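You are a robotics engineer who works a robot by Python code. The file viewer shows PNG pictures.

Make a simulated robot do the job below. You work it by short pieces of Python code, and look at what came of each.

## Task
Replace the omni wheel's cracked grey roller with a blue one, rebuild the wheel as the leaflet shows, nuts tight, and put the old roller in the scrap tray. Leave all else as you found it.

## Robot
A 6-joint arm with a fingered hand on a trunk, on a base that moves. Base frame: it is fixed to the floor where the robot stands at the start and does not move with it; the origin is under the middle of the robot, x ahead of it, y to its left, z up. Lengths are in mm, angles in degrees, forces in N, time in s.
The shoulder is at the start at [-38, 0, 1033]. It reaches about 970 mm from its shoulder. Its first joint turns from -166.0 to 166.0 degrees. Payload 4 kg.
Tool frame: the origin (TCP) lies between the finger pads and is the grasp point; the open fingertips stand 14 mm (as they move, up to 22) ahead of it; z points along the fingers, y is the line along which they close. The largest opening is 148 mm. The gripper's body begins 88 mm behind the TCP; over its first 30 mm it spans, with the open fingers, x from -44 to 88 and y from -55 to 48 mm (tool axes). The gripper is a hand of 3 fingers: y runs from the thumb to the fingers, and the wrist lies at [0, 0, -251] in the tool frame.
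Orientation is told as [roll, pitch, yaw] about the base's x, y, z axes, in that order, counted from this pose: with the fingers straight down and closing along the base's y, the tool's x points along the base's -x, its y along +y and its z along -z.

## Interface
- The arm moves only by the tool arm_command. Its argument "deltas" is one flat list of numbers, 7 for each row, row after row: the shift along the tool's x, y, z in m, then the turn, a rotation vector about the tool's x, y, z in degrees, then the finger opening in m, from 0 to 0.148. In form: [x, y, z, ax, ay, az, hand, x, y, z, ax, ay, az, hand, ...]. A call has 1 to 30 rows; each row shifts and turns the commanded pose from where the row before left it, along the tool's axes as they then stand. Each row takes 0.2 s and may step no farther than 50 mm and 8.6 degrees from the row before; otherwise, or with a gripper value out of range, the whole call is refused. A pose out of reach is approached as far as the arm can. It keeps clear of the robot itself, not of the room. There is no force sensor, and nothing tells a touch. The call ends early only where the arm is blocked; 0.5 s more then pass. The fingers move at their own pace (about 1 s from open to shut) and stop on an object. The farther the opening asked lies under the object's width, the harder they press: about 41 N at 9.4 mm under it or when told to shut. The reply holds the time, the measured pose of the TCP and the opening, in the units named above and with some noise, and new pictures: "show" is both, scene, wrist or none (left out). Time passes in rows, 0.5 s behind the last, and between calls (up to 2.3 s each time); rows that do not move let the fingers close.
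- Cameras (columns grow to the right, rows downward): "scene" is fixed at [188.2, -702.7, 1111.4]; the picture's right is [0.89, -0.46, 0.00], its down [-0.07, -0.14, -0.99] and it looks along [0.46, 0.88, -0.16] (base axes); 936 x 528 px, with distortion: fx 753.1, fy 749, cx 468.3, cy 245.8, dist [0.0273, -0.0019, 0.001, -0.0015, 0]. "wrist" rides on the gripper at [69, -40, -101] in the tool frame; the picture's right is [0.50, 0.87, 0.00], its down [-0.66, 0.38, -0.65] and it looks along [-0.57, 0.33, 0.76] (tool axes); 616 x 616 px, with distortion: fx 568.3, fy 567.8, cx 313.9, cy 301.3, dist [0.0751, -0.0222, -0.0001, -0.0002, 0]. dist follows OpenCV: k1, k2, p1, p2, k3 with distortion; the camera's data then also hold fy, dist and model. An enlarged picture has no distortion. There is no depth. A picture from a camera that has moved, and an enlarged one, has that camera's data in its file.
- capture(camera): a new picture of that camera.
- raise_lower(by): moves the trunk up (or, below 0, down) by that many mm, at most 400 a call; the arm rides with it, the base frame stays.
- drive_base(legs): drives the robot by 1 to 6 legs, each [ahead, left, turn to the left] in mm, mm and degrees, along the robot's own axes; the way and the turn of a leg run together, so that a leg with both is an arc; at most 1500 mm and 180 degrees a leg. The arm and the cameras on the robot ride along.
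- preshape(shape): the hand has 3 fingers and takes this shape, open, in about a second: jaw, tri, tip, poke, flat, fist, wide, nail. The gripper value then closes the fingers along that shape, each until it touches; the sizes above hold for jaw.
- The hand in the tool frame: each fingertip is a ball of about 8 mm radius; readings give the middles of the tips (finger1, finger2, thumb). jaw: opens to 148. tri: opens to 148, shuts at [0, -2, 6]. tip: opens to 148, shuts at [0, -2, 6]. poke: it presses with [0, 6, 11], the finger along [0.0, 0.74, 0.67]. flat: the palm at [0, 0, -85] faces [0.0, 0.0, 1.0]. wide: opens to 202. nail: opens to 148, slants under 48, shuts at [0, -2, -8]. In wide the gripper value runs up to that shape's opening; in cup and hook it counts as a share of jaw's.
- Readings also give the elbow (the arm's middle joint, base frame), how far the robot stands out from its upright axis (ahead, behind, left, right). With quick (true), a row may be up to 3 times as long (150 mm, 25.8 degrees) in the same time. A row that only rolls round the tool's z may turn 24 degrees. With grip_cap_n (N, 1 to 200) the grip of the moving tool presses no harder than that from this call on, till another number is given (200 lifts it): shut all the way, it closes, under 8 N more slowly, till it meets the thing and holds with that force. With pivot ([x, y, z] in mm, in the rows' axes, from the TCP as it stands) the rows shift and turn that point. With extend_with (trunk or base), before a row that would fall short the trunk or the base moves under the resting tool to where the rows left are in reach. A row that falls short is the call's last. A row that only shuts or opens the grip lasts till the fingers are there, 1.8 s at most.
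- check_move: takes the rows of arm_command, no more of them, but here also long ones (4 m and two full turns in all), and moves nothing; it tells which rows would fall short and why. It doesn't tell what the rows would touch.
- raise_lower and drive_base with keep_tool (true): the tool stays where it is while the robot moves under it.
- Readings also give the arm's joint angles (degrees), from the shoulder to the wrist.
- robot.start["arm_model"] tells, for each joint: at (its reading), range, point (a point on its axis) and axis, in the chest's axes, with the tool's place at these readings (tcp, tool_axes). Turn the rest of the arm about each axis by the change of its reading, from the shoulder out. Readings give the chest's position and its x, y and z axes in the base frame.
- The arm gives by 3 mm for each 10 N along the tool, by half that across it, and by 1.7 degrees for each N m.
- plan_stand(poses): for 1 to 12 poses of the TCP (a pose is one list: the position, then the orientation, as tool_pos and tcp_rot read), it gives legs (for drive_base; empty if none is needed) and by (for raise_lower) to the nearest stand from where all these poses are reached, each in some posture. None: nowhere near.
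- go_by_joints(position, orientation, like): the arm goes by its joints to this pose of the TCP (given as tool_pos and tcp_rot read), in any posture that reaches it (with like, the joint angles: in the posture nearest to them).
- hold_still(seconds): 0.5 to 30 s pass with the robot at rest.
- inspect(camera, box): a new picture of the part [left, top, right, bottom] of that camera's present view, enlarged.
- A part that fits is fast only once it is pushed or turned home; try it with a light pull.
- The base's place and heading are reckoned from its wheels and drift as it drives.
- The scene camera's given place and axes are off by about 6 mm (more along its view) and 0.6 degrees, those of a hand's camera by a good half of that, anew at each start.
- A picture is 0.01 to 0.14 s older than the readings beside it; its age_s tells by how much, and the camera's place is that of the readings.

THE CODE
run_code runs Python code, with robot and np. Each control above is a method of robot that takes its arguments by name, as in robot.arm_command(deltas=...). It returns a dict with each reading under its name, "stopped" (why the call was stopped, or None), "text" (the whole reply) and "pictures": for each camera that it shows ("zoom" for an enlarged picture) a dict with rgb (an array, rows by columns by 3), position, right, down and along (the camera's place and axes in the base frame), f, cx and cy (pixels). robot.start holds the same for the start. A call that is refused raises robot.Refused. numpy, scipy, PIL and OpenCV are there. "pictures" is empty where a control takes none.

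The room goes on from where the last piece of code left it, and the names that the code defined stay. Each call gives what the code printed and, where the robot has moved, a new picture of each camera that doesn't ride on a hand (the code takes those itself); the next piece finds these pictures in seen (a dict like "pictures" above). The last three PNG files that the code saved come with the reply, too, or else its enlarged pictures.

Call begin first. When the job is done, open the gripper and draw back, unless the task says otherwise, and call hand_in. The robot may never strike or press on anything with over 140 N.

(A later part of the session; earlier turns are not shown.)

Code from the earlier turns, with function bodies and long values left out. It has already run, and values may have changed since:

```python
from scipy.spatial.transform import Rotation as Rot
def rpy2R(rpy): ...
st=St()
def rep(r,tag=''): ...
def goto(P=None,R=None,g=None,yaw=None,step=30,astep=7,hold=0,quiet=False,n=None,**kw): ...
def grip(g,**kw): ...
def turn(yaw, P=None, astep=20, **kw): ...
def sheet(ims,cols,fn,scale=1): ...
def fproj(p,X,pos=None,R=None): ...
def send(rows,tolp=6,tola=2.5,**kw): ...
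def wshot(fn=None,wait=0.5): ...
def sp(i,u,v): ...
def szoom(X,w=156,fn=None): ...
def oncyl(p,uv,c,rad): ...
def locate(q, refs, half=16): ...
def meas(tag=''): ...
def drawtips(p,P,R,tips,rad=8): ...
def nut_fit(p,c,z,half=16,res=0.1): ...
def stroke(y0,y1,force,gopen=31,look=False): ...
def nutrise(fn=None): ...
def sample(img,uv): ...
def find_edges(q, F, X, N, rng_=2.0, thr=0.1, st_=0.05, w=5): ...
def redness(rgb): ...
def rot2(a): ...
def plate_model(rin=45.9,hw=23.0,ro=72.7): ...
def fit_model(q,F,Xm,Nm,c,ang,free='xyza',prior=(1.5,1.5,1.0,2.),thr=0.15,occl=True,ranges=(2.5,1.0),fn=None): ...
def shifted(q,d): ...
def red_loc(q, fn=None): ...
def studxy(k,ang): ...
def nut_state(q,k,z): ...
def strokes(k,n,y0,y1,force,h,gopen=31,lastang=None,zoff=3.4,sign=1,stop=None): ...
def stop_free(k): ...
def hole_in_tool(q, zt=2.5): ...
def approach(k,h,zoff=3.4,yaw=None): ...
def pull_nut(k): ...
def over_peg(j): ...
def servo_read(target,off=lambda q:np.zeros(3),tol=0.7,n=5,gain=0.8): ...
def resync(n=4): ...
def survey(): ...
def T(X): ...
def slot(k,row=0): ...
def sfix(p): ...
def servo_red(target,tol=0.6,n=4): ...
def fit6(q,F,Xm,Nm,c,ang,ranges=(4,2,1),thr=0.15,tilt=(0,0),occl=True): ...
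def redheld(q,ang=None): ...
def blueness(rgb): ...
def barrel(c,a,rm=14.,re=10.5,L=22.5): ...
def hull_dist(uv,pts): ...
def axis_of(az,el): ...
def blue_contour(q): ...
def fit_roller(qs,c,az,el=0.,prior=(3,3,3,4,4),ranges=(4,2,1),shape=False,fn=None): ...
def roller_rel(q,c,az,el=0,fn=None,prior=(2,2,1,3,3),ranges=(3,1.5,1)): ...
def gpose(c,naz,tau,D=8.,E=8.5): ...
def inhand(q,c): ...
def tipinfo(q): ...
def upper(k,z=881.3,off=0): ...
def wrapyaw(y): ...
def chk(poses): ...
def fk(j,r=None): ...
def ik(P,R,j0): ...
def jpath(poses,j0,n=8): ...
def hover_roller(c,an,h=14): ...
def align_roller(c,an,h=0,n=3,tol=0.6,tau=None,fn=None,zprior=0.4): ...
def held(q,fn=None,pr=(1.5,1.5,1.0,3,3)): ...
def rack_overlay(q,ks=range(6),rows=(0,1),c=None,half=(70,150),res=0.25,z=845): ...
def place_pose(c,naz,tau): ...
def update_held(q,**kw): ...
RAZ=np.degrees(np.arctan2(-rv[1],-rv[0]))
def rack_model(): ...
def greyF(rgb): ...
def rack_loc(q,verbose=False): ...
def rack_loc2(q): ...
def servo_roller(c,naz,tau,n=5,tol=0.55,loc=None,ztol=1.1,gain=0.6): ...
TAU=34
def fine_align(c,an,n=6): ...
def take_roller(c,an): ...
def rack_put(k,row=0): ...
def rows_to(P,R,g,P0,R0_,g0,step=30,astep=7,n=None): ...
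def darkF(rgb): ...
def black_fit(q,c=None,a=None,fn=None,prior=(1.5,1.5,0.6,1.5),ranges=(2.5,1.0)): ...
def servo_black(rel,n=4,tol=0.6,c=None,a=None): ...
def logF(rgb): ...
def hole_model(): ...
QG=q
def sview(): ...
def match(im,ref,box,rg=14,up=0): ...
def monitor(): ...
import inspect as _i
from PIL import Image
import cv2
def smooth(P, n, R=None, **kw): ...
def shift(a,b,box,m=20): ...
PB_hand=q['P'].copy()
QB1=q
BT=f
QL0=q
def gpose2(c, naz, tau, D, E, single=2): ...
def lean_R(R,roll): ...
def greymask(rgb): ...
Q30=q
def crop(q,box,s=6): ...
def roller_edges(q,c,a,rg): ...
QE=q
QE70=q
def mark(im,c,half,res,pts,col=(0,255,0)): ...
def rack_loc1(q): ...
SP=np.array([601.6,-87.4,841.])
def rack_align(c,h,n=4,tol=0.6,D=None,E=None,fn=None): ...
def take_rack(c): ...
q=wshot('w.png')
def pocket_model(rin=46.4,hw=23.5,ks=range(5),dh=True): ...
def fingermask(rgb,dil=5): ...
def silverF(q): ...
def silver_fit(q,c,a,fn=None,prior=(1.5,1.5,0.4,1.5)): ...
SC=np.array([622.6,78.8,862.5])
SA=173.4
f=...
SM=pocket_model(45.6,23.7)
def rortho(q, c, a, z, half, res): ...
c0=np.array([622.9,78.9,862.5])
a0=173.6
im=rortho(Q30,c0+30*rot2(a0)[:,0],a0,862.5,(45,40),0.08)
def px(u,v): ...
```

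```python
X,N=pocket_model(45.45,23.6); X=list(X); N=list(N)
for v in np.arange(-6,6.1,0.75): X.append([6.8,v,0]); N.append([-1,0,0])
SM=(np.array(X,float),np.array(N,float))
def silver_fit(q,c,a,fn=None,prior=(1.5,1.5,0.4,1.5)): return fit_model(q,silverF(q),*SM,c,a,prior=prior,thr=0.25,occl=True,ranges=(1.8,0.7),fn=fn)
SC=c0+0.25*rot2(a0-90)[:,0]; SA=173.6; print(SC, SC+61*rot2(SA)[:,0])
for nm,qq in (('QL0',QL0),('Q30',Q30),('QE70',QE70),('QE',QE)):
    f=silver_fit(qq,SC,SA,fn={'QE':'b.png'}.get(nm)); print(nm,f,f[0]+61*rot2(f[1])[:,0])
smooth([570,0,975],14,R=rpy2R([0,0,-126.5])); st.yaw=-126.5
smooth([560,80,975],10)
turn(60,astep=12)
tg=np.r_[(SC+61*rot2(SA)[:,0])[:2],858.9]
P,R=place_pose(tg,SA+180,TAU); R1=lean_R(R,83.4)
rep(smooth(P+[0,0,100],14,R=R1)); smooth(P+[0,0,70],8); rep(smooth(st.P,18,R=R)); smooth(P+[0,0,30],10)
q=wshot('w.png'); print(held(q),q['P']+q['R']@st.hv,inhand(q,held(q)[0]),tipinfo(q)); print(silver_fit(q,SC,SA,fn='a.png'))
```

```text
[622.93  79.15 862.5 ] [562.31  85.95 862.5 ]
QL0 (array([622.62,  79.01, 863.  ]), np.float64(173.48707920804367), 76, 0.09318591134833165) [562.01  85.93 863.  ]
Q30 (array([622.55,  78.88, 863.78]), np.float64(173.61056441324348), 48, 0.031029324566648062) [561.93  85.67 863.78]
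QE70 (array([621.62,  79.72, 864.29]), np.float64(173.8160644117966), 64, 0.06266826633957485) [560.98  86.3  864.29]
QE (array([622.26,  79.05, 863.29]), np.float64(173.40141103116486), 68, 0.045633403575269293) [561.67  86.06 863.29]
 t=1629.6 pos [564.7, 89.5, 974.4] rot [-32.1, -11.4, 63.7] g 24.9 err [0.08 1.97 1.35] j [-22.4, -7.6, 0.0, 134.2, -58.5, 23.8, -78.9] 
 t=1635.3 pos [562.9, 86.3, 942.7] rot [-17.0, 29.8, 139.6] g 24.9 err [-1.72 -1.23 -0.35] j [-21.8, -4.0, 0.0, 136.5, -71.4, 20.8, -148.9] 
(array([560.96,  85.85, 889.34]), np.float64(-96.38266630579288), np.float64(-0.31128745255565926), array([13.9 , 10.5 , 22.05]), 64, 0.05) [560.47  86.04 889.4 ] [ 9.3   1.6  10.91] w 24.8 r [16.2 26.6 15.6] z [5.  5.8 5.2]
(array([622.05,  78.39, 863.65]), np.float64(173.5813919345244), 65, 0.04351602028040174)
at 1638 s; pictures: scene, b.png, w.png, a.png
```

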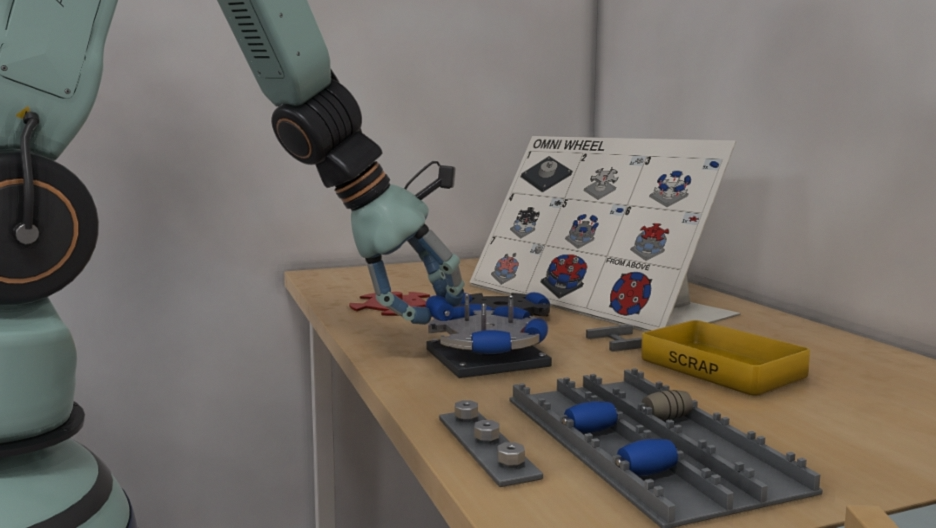

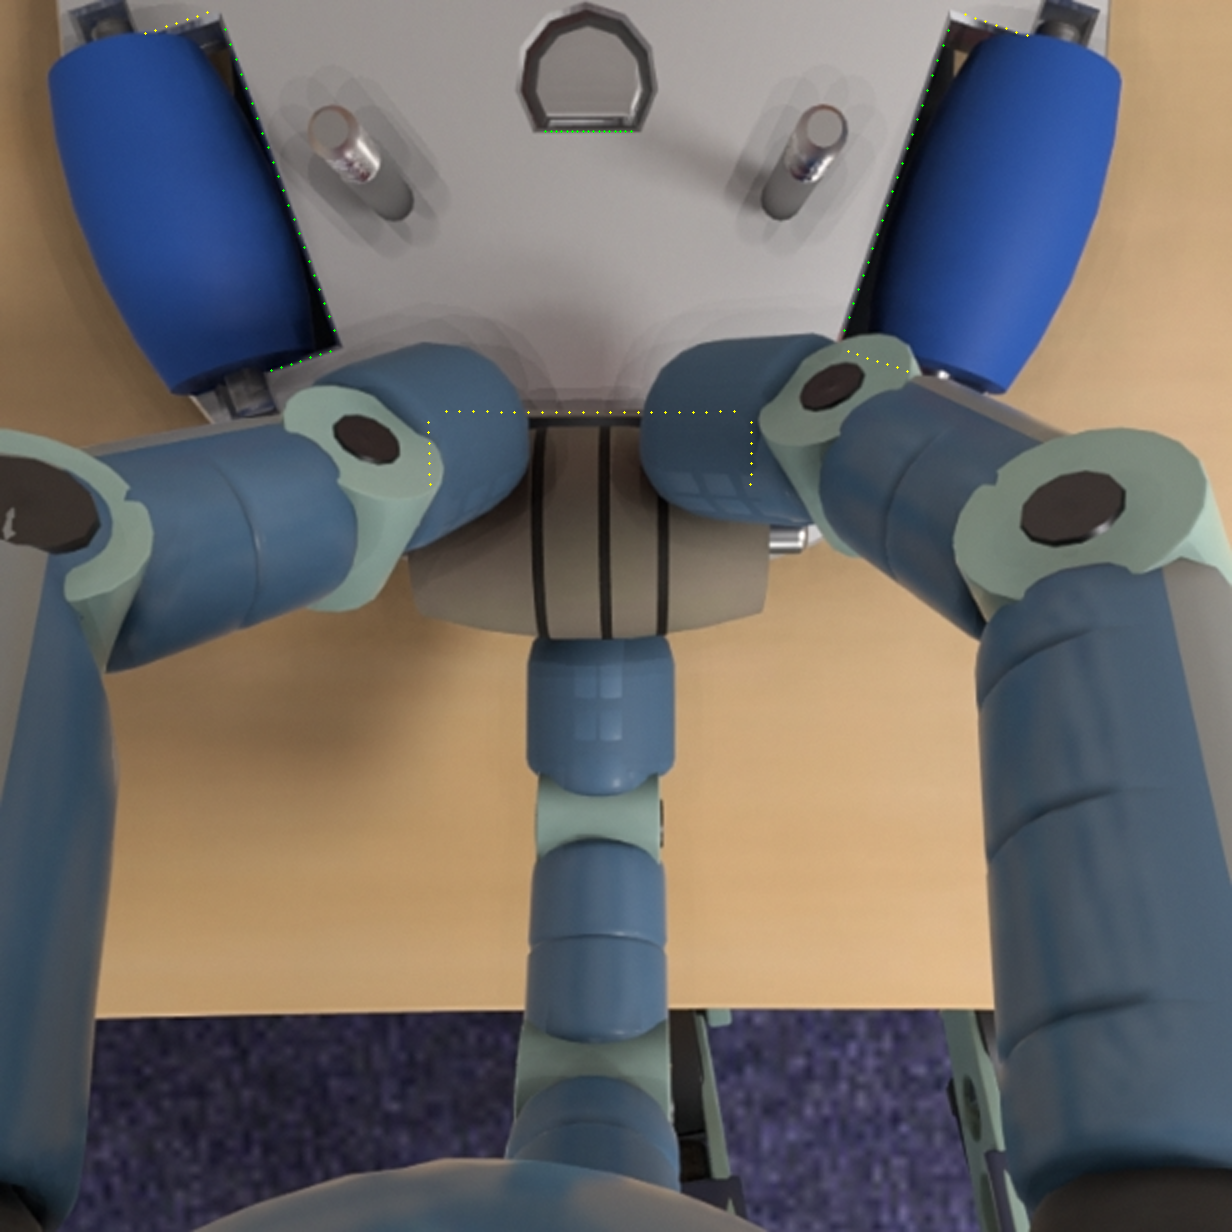

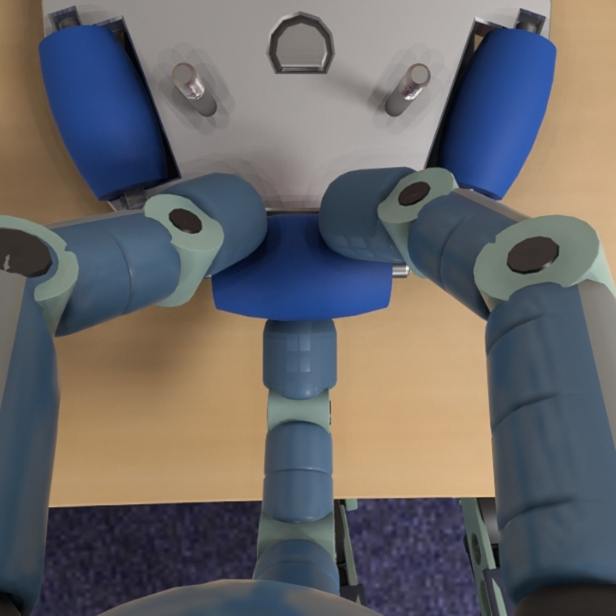

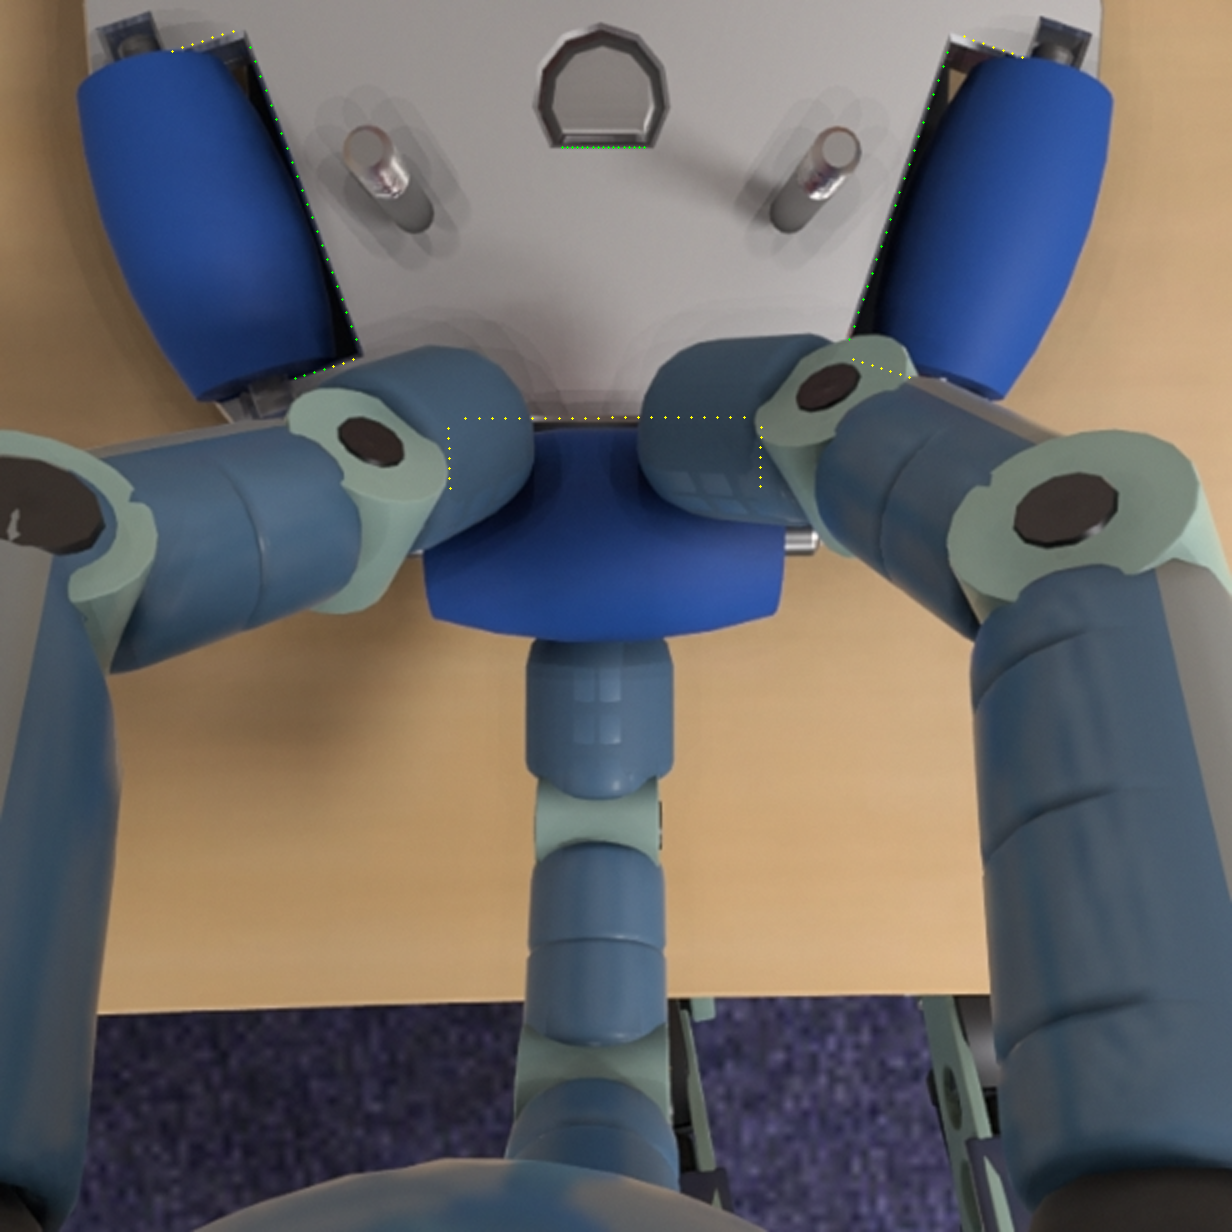

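```python
X,N=pocket_model(45.72,23.6); X=list(X); N=list(N)
for v in np.arange(-6,6.1,0.75): X.append([6.8,v,0]); N.append([-1,0,0])
SM=(np.array(X,float),np.array(N,float))
f=silver_fit(Q30,SC,SA); print(f,f[0]+61*rot2(f[1])[:,0])
def servo_pocket(fitf,h,n=5,tol=0.5,ztol=1.2,tau=None,gain=0.6,upd=False):
    # fitf(q) -> seat of the roller's middle, outward azimuth
    tau=TAU if tau is None else tau
    for i in range(n):
        q=wshot(); c,an=fitf(q); f=held(q); v=q['R'].T@(f[0]-q['P']); sh=v-st.hv
        if upd: st.hv=v; st.ha=q['R'].T@axis_of(f[1],0.5*f[2])
        P,R=place_pose(c+[0,0,h],an+180,tau); e=c+[0,0,h]-f[0]; ea=Rot.from_matrix(R@q['R'].T).as_rotvec(degrees=True)
        print('  seat',c,'%.1f'%an,'roller',f[0],'e(rad,lat,z)',rot2(an).T@e,'ea',ea,'shift',sh,'daz %.1f el %.1f'%((f[1]-an)%180-90,f[2]))
        if (np.abs((rot2(an).T@e)[:2]).max()<tol and abs(e[2])<ztol and np.linalg.norm(ea)<0.8) or i==n-1: break
        dR=Rot.from_rotvec(ea*(0.8 if np.linalg.norm(ea)>0.6 else 0),degrees=True).as_matrix()
        goto(st.P+np.where(np.abs(e)>2.5,0.9,gain)*e+(st.R@st.hv-dR@st.R@st.hv),R=dR@st.R,step=3,quiet=True)
    return q,e
def lowseat(q):
    f=silver_fit(q,SC,SA); c=f[0]+61*rot2(f[1])[:,0]; c[2]=858.9+0.5*(f[0][2]-862.5); return c,f[1]
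update_held(q)
q,e=servo_pocket(lowseat,17,n=7,upd=True)
pa=szoom(tg+[15,0,15],w=156,fn='a.png'); Image.fromarray(q['rgb']).save('w.png')
```

```text
(array([622.81,  78.89, 862.78]), np.float64(173.6429158394275), 48, 0.02714925249346975) [562.18  85.65 862.78]
  seat [561.65  85.12 858.99] 173.7 roller [560.91  85.88 889.44] e(rad,lat,z) [ -0.82   0.68 -13.45] ea [-0.4  -0.16  0.11] shift [-0.02 -0.03 -0.01] daz -0.1 el -0.8
  seat [562.32  86.34 859.19] 173.5 roller [561.28  85.85 876.36] e(rad,lat,z) [-0.98 -0.61 -0.17] ea [-0.17 -0.16 -0.08] shift [-0.09  0.09  0.13] daz 0.1 el -0.3
  seat [561.49  85.18 859.27] 173.6 roller [561.    85.57 876.48] e(rad,lat,z) [-0.52  0.33 -0.21] ea [-0.02 -0.17 -0.11] shift [ 0.02  0.01 -0.01] daz 0.1 el -0.0
  seat [561.47  85.79 858.79] 173.5 roller [562.24  85.56 874.73] e(rad,lat,z) [ 0.79 -0.15  1.06] ea [-0.23 -0.15 -0.08] shift [-0.04 -0.01  0.03] daz 0.1 el -0.4
  seat [561.47  85.81 858.77] 173.5 roller [562.25  85.56 874.78] e(rad,lat,z) [ 0.8  -0.16  0.99] ea [-0.22 -0.15 -0.08] shift [ 0.03 -0.02 -0.04] daz 0.1 el -0.4
  seat [561.95  85.87 858.98] 173.6 roller [562.77  85.61 876.6 ] e(rad,lat,z) [ 0.84 -0.17 -0.62] ea [-0.06 -0.14 -0.12] shift [-0.01  0.02  0.02] daz 0.1 el -0.1
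  seat [561.97  85.87 859.23] 173.6 roller [561.47  85.26 877.02] e(rad,lat,z) [-0.42 -0.66 -0.79] ea [-0.08 -0.11 -0.06] shift [ 0.02 -0.01 -0.01] daz 0.1 el -0.1
at 1645 s; pictures: scene, a.png, w.png
```

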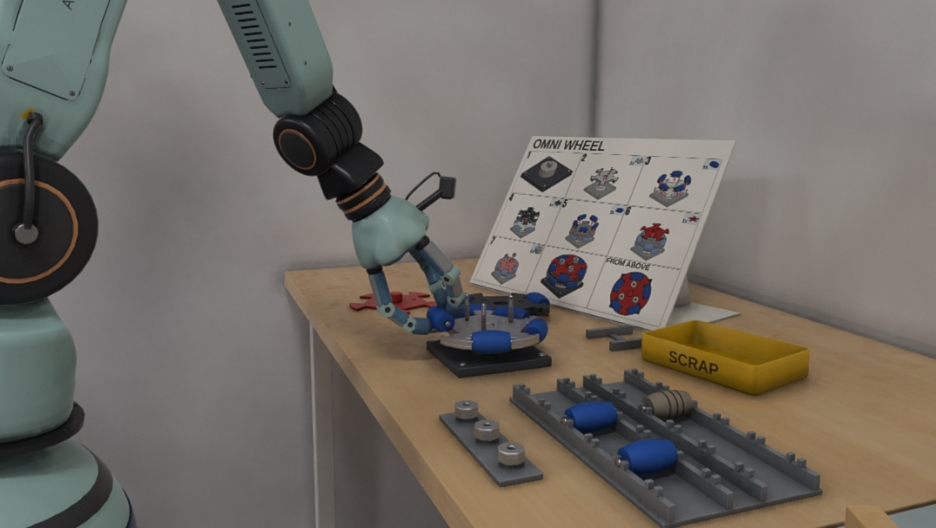

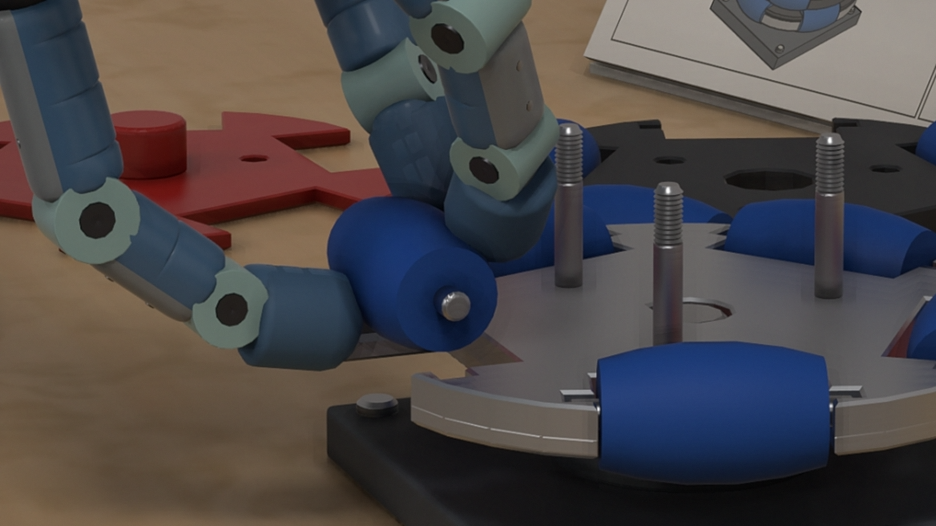

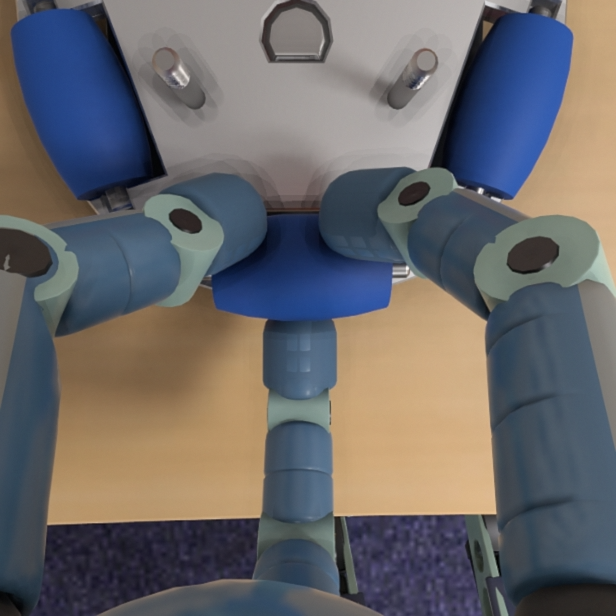

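```python
def descend(fitf,e,h0,hs,gain=0.5,tau=None,maxshift=1.2):
    h=h0
    for hn in hs:
        goto(st.P+[gain*e[0],gain*e[1],0.7*e[2]+hn-h],step=1.5,quiet=True); h=hn
        q,e=servo_pocket(fitf,h,n=1,tau=tau)
        f=held(q); sh=q['R'].T@(f[0]-q['P'])-st.hv
        if np.linalg.norm(sh)>maxshift: print('shifted in hand'); break
    return q,e,h
q,e,h=descend(lowseat,e,17,[15,12,9.5,7.5])
pa=szoom(tg+[15,0,15],w=156,fn='a.png'); Image.fromarray(q['rgb']).save('w.png')
```

```text
seat [562.37  84.9  858.99] 173.6 roller [562.46  85.24 874.94] e(rad,lat,z) [ 0.05  0.34 -0.95] ea [-0.08 -0.16 -0.07] shift [ 0.03 -0.02 -0.04] daz 0.1 el -0.0
  seat [562.43  85.43 858.96] 173.6 roller [562.71  84.64 870.78] e(rad,lat,z) [ 0.37 -0.76  0.18] ea [-0.12 -0.16 -0.13] shift [ 0.02 -0.02 -0.04] daz 0.1 el -0.2
  seat [562.48  85.76 858.82] 173.6 roller [562.6   85.09 868.5 ] e(rad,lat,z) [ 0.2  -0.65 -0.18] ea [-0.12 -0.1  -0.08] shift [-0.02  0.01  0.01] daz 0.1 el -0.1
  seat [561.33  86.07 858.63] 173.6 roller [562.2   86.38 865.8 ] e(rad,lat,z) [0.83 0.41 0.33] ea [-0.08 -0.14 -0.12] shift [-0.01 -0.03 -0.02] daz 0.0 el -0.5
at 1650 s; pictures: scene, a.png, w.png
```

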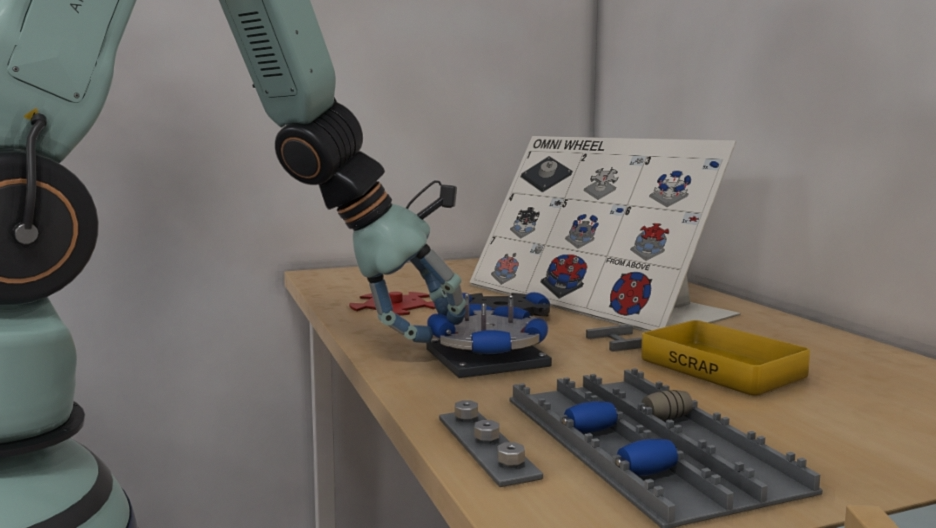

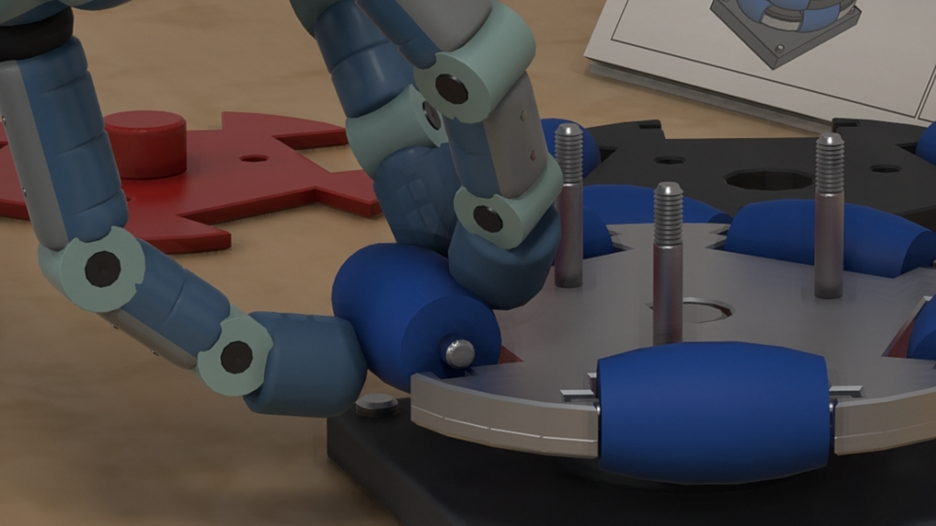

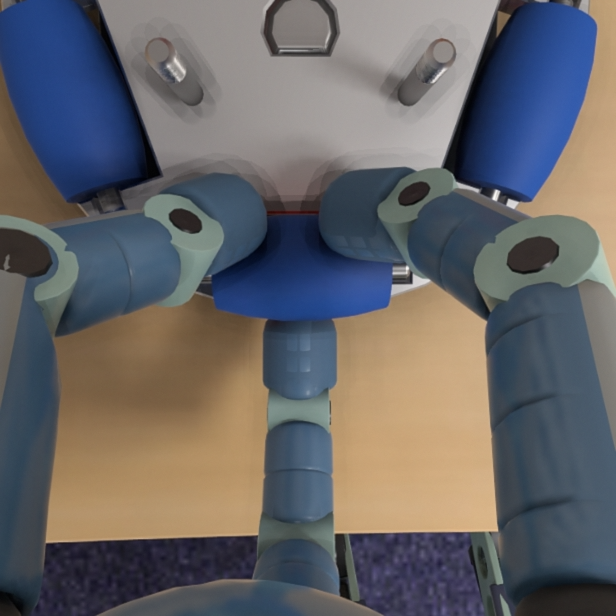

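```python
q,e,h=descend(lowseat,e,7.5,[5,3,1.3],gain=0.6)
pa=szoom(tg+[15,0,15],w=156,fn='a.png'); Image.fromarray(q['rgb']).save('w.png')
```

```text
seat [562.21  86.82 858.76] 173.6 roller [561.58  87.73 863.11] e(rad,lat,z) [-0.73  0.84  0.66] ea [-0.06 -0.11 -0.13] shift [ 0.04 -0.02 -0.07] daz 0.1 el -0.3
  seat [562.39  86.1  858.66] 173.5 roller [562.22  85.63 861.88] e(rad,lat,z) [-0.11 -0.49 -0.22] ea [-0.11 -0.18 -0.13] shift [ 0.05 -0.04 -0.08] daz 0.2 el 0.0
  seat [561.73  85.69 858.9 ] 173.6 roller [561.24  85.46 860.67] e(rad,lat,z) [-0.46 -0.29 -0.47] ea [-0.13 -0.15 -0.12] shift [ 0.12 -0.09  0.05] daz 0.2 el 0.3
at 1654 s; pictures: scene, a.png, w.png
```

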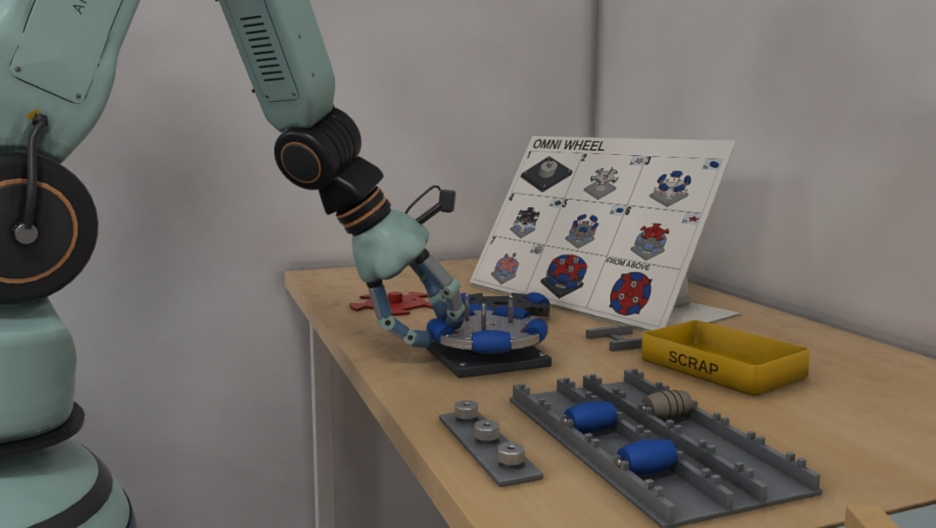

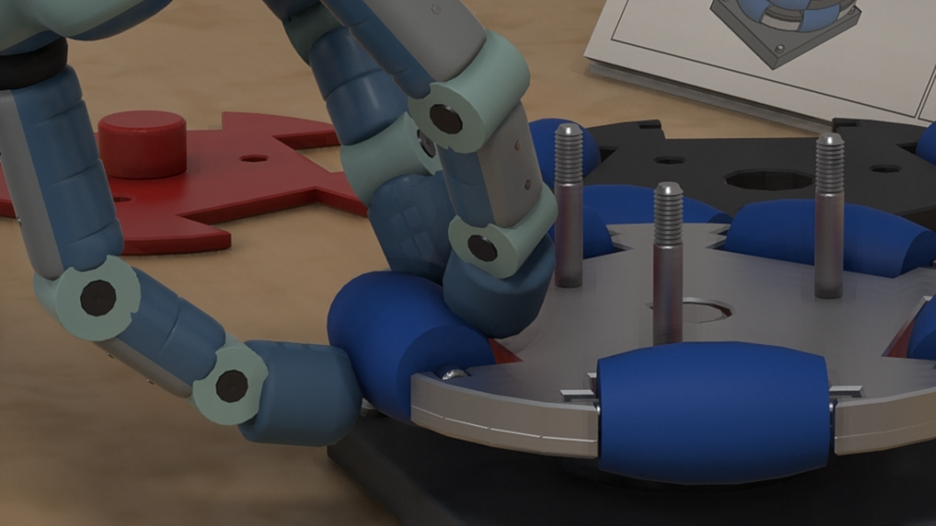

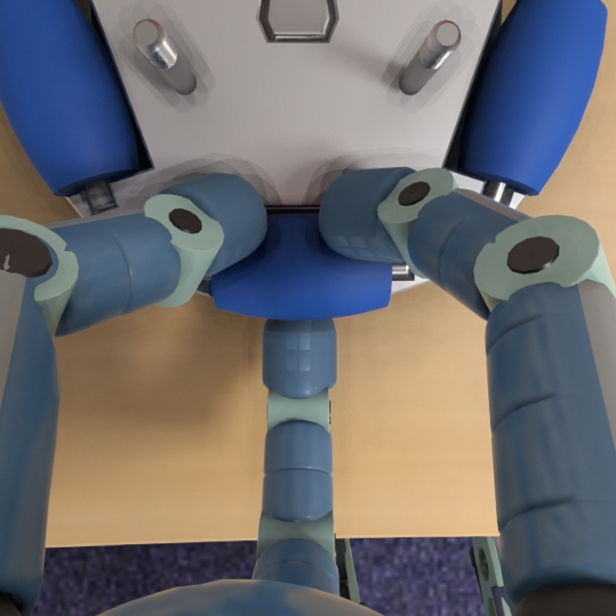

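```python
goto(st.P+[0.3,0.1,-1.0],quiet=True); q,e=servo_pocket(lowseat,0.5,n=1)
grip(50)
q=wshot(); f=roller_rel(q,tg,SA+90,prior=(2,2,1.5,2,1.5)); print(f,lowseat(q))
pa=szoom(tg+[15,0,15],w=156)
smooth(st.P+[0,0,30],10)
q=wshot('w.png'); f=roller_rel(q,tg,SA+90,prior=(2,2,1.5,2,1.5)); print(f,lowseat(q))
pb=szoom(tg+[15,0,15],w=156); sheet([pa['rgb'],pb['rgb']],1,'a.png')
```

```text
seat [562.53  86.1  858.82] 173.5 roller [562.07  85.82 859.41] e(rad,lat,z) [-0.42 -0.33 -0.09] ea [-0.1  -0.18 -0.14] shift [ 0.12 -0.08  0.07] daz 0.3 el 0.3
grip 50.7 tips [[29.0, 16.0, 6.2], [-29.5, 17.1, 6.2], [0.0, -32.3, 6.1]] pos [563.4, 87.3, 874.0] [-17.0, 29.8, 139.6]
(array([562.01,  85.84, 858.55]), np.float64(263.8062287662586), np.float64(-0.036575052253375206), array([13.9 , 10.5 , 22.05]), 116, 0.05) (array([562.56,  86.08, 858.76]), np.float64(173.5559493741285))
(array([561.48,  85.59, 858.08]), np.float64(263.59302239474414), np.float64(-0.037280297796940295), array([13.9 , 10.5 , 22.05]), 119, 0.06) (array([561.9,  85.5, 858.9]), np.float64(173.9202281119659))
at 1659 s; pictures: scene, w.png, a.png
```

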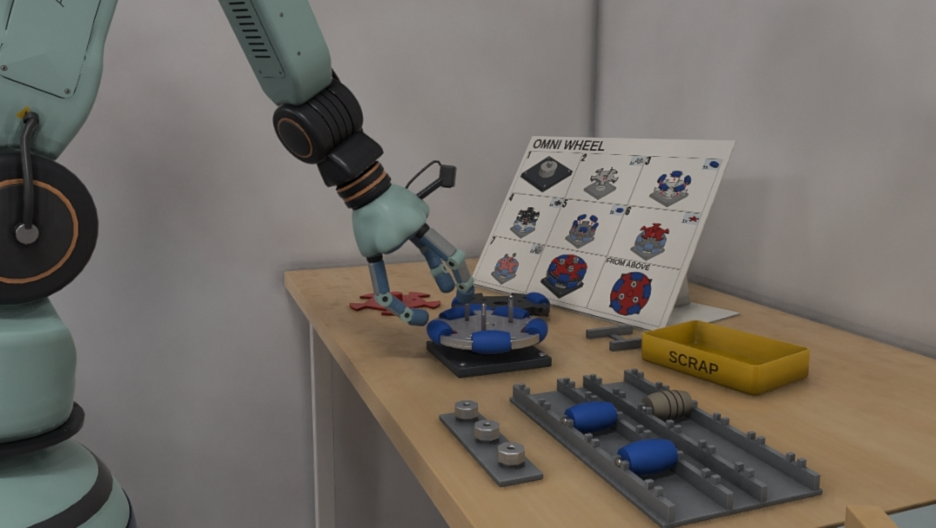

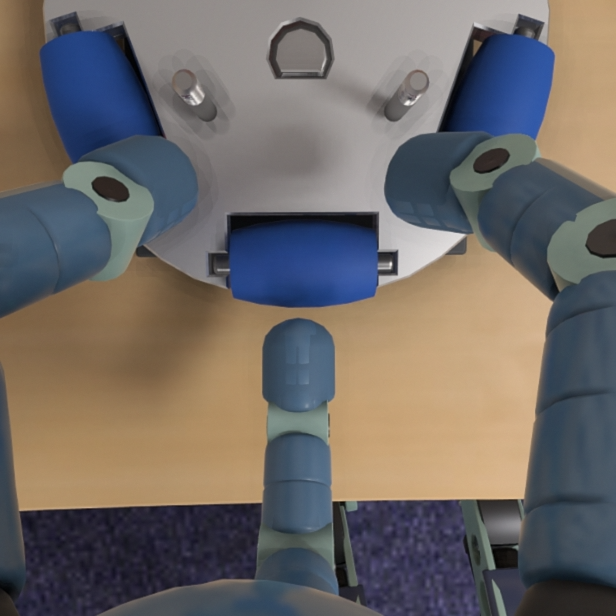

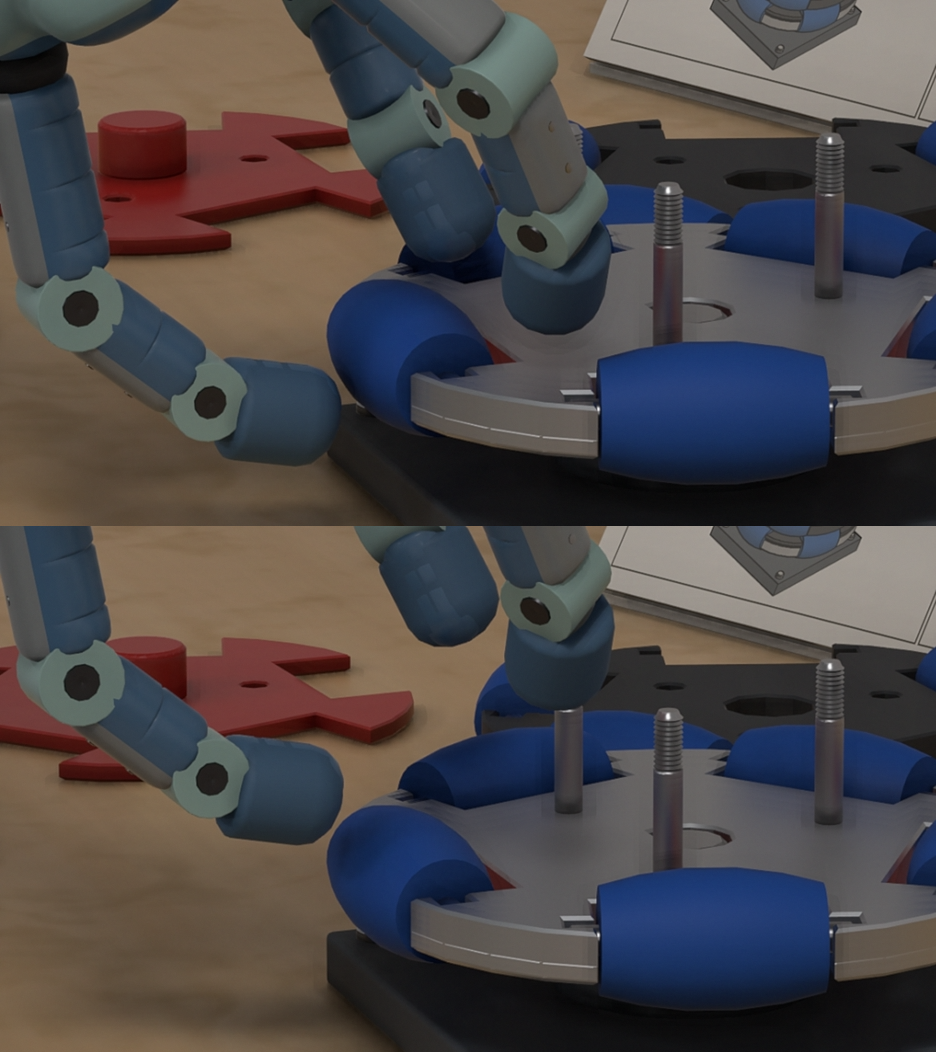

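```python
smooth(st.P+[0,0,40],8); smooth(st.P,18,R=R1); rep(smooth([580,80,975],16,R=rpy2R([0,0,60]))); st.yaw=60
turn(-216.8)
r=robot.preshape(shape='wide'); st.g=r['grip_width']; print(r['grip_width'],r['tool_pos'],r['fingertips']); st.g=200
grip(120,grip_cap_n=12)
smooth([650,76,960],10); resync()
q=wshot('w.png'); QW1=q; f=silver_fit(q,SC,SA,fn='a.png'); print(f)
smooth([602.8,81,935],8)
q=wshot('w2.png'); QW2=q; print(silver_fit(q,SC,SA),q['P'],st.P)
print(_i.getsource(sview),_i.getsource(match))
```

```text
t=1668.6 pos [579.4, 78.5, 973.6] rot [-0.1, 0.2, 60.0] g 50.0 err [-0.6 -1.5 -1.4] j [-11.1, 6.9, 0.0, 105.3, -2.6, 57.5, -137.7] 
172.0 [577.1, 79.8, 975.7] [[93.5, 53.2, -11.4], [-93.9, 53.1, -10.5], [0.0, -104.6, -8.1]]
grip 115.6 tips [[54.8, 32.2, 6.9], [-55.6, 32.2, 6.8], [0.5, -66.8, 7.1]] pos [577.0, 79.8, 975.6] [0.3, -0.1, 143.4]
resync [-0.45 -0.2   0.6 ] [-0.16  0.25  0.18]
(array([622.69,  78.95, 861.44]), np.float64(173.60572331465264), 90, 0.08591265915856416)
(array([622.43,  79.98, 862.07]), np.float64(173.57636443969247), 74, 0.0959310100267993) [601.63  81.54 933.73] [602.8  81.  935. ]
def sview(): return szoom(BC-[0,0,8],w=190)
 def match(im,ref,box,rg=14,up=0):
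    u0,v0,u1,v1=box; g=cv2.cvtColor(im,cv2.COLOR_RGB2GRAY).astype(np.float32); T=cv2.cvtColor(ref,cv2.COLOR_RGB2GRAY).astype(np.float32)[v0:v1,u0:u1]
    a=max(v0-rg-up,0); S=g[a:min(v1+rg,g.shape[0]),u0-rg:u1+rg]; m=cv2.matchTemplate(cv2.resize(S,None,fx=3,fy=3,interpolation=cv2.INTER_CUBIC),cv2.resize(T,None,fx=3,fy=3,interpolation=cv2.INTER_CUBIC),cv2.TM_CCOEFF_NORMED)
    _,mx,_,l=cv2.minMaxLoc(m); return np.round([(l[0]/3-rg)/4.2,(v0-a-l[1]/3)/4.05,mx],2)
at 1685 s; pictures: scene, w.png, a.png, w2.png
```

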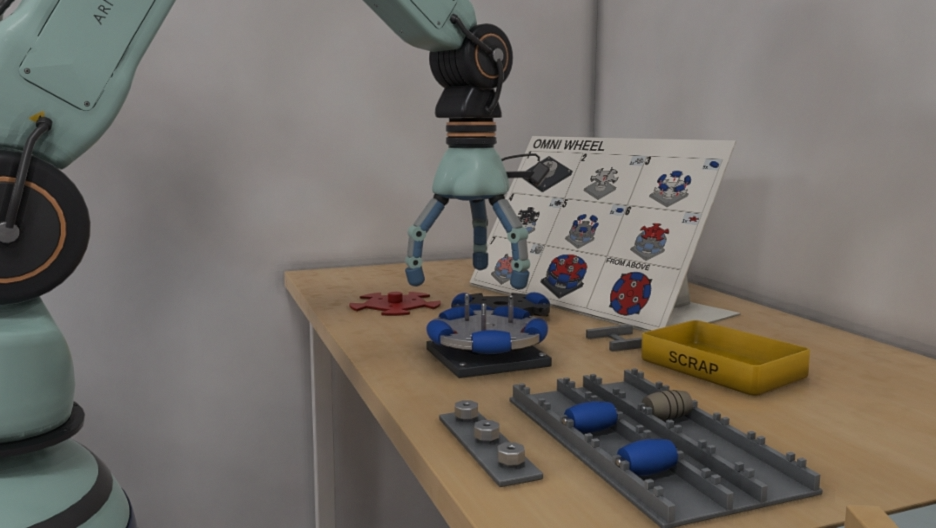

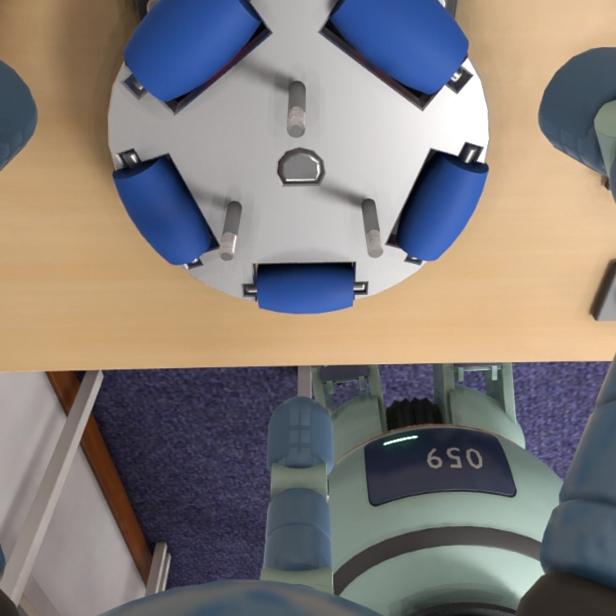

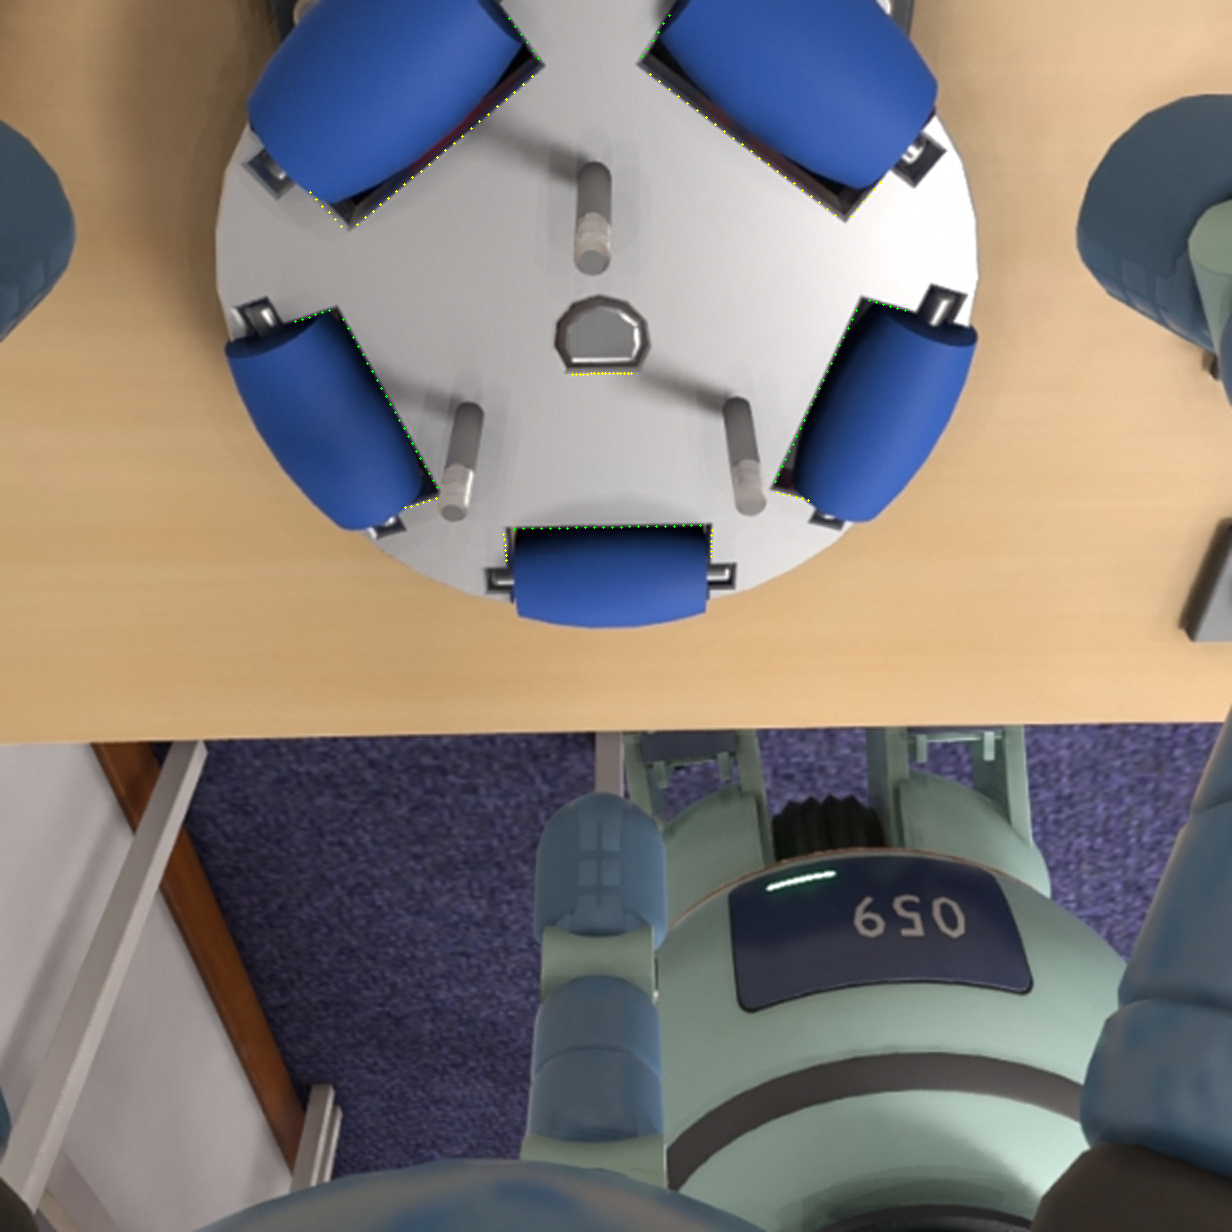

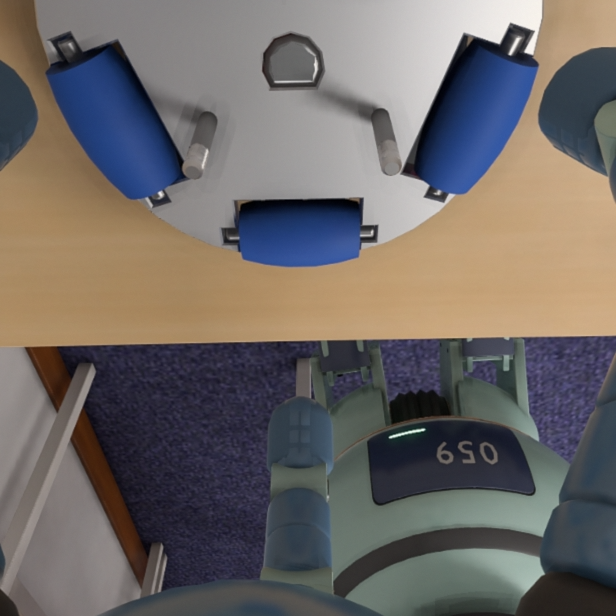

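```python
REF2=sview()['rgb']
smooth([602.8,81,950],5)
smooth(np.r_[PB_hand[:2],950],16); smooth(np.r_[PB_hand[:2],875],12)
relB=rot2(BT[1]).T@(QB1['P']-BT[0]); print(relB, QB1['P'])
fg=black_fit(QG); print('QG',fg,rot2(fg[1]).T@(QG['P']-fg[0]))
q,f=servo_black([-19.7,0,33],n=3,c=np.array([735.3,240.5,842.8]),a=-6.9)
Image.fromarray(q['rgb']).save('w.png'); black_fit(q,f[0],f[1],fn='a.png')
```

```text
[-21.04  -2.05   1.52] [715.13 241.72 843.71]
QG (array([624.48,  79.13, 885.05]), np.float64(-7.7963686140725), 11, 0.0763422165578472) [-21.05  -1.36  -0.23]
  plate [736.54 241.35 841.76] -6.9 (26, 0.02719448186221115) e [1.56 2.12 0.86] yaw [ -0.18   0.3  142.86]
  plate [736.67 240.81 841.18] -6.9 (27, 0.022133634389344903) e [ 1.21  1.36 -0.12] yaw [ -0.26   0.3  142.9 ]
  plate [736.12 241.52 841.91] -6.9 (27, 0.03483206932975707) e [ 0.31 -0.07 -0.25] yaw [ -0.21   0.27 142.9 ]
at 1695 s; pictures: scene, w.png, a.png
```

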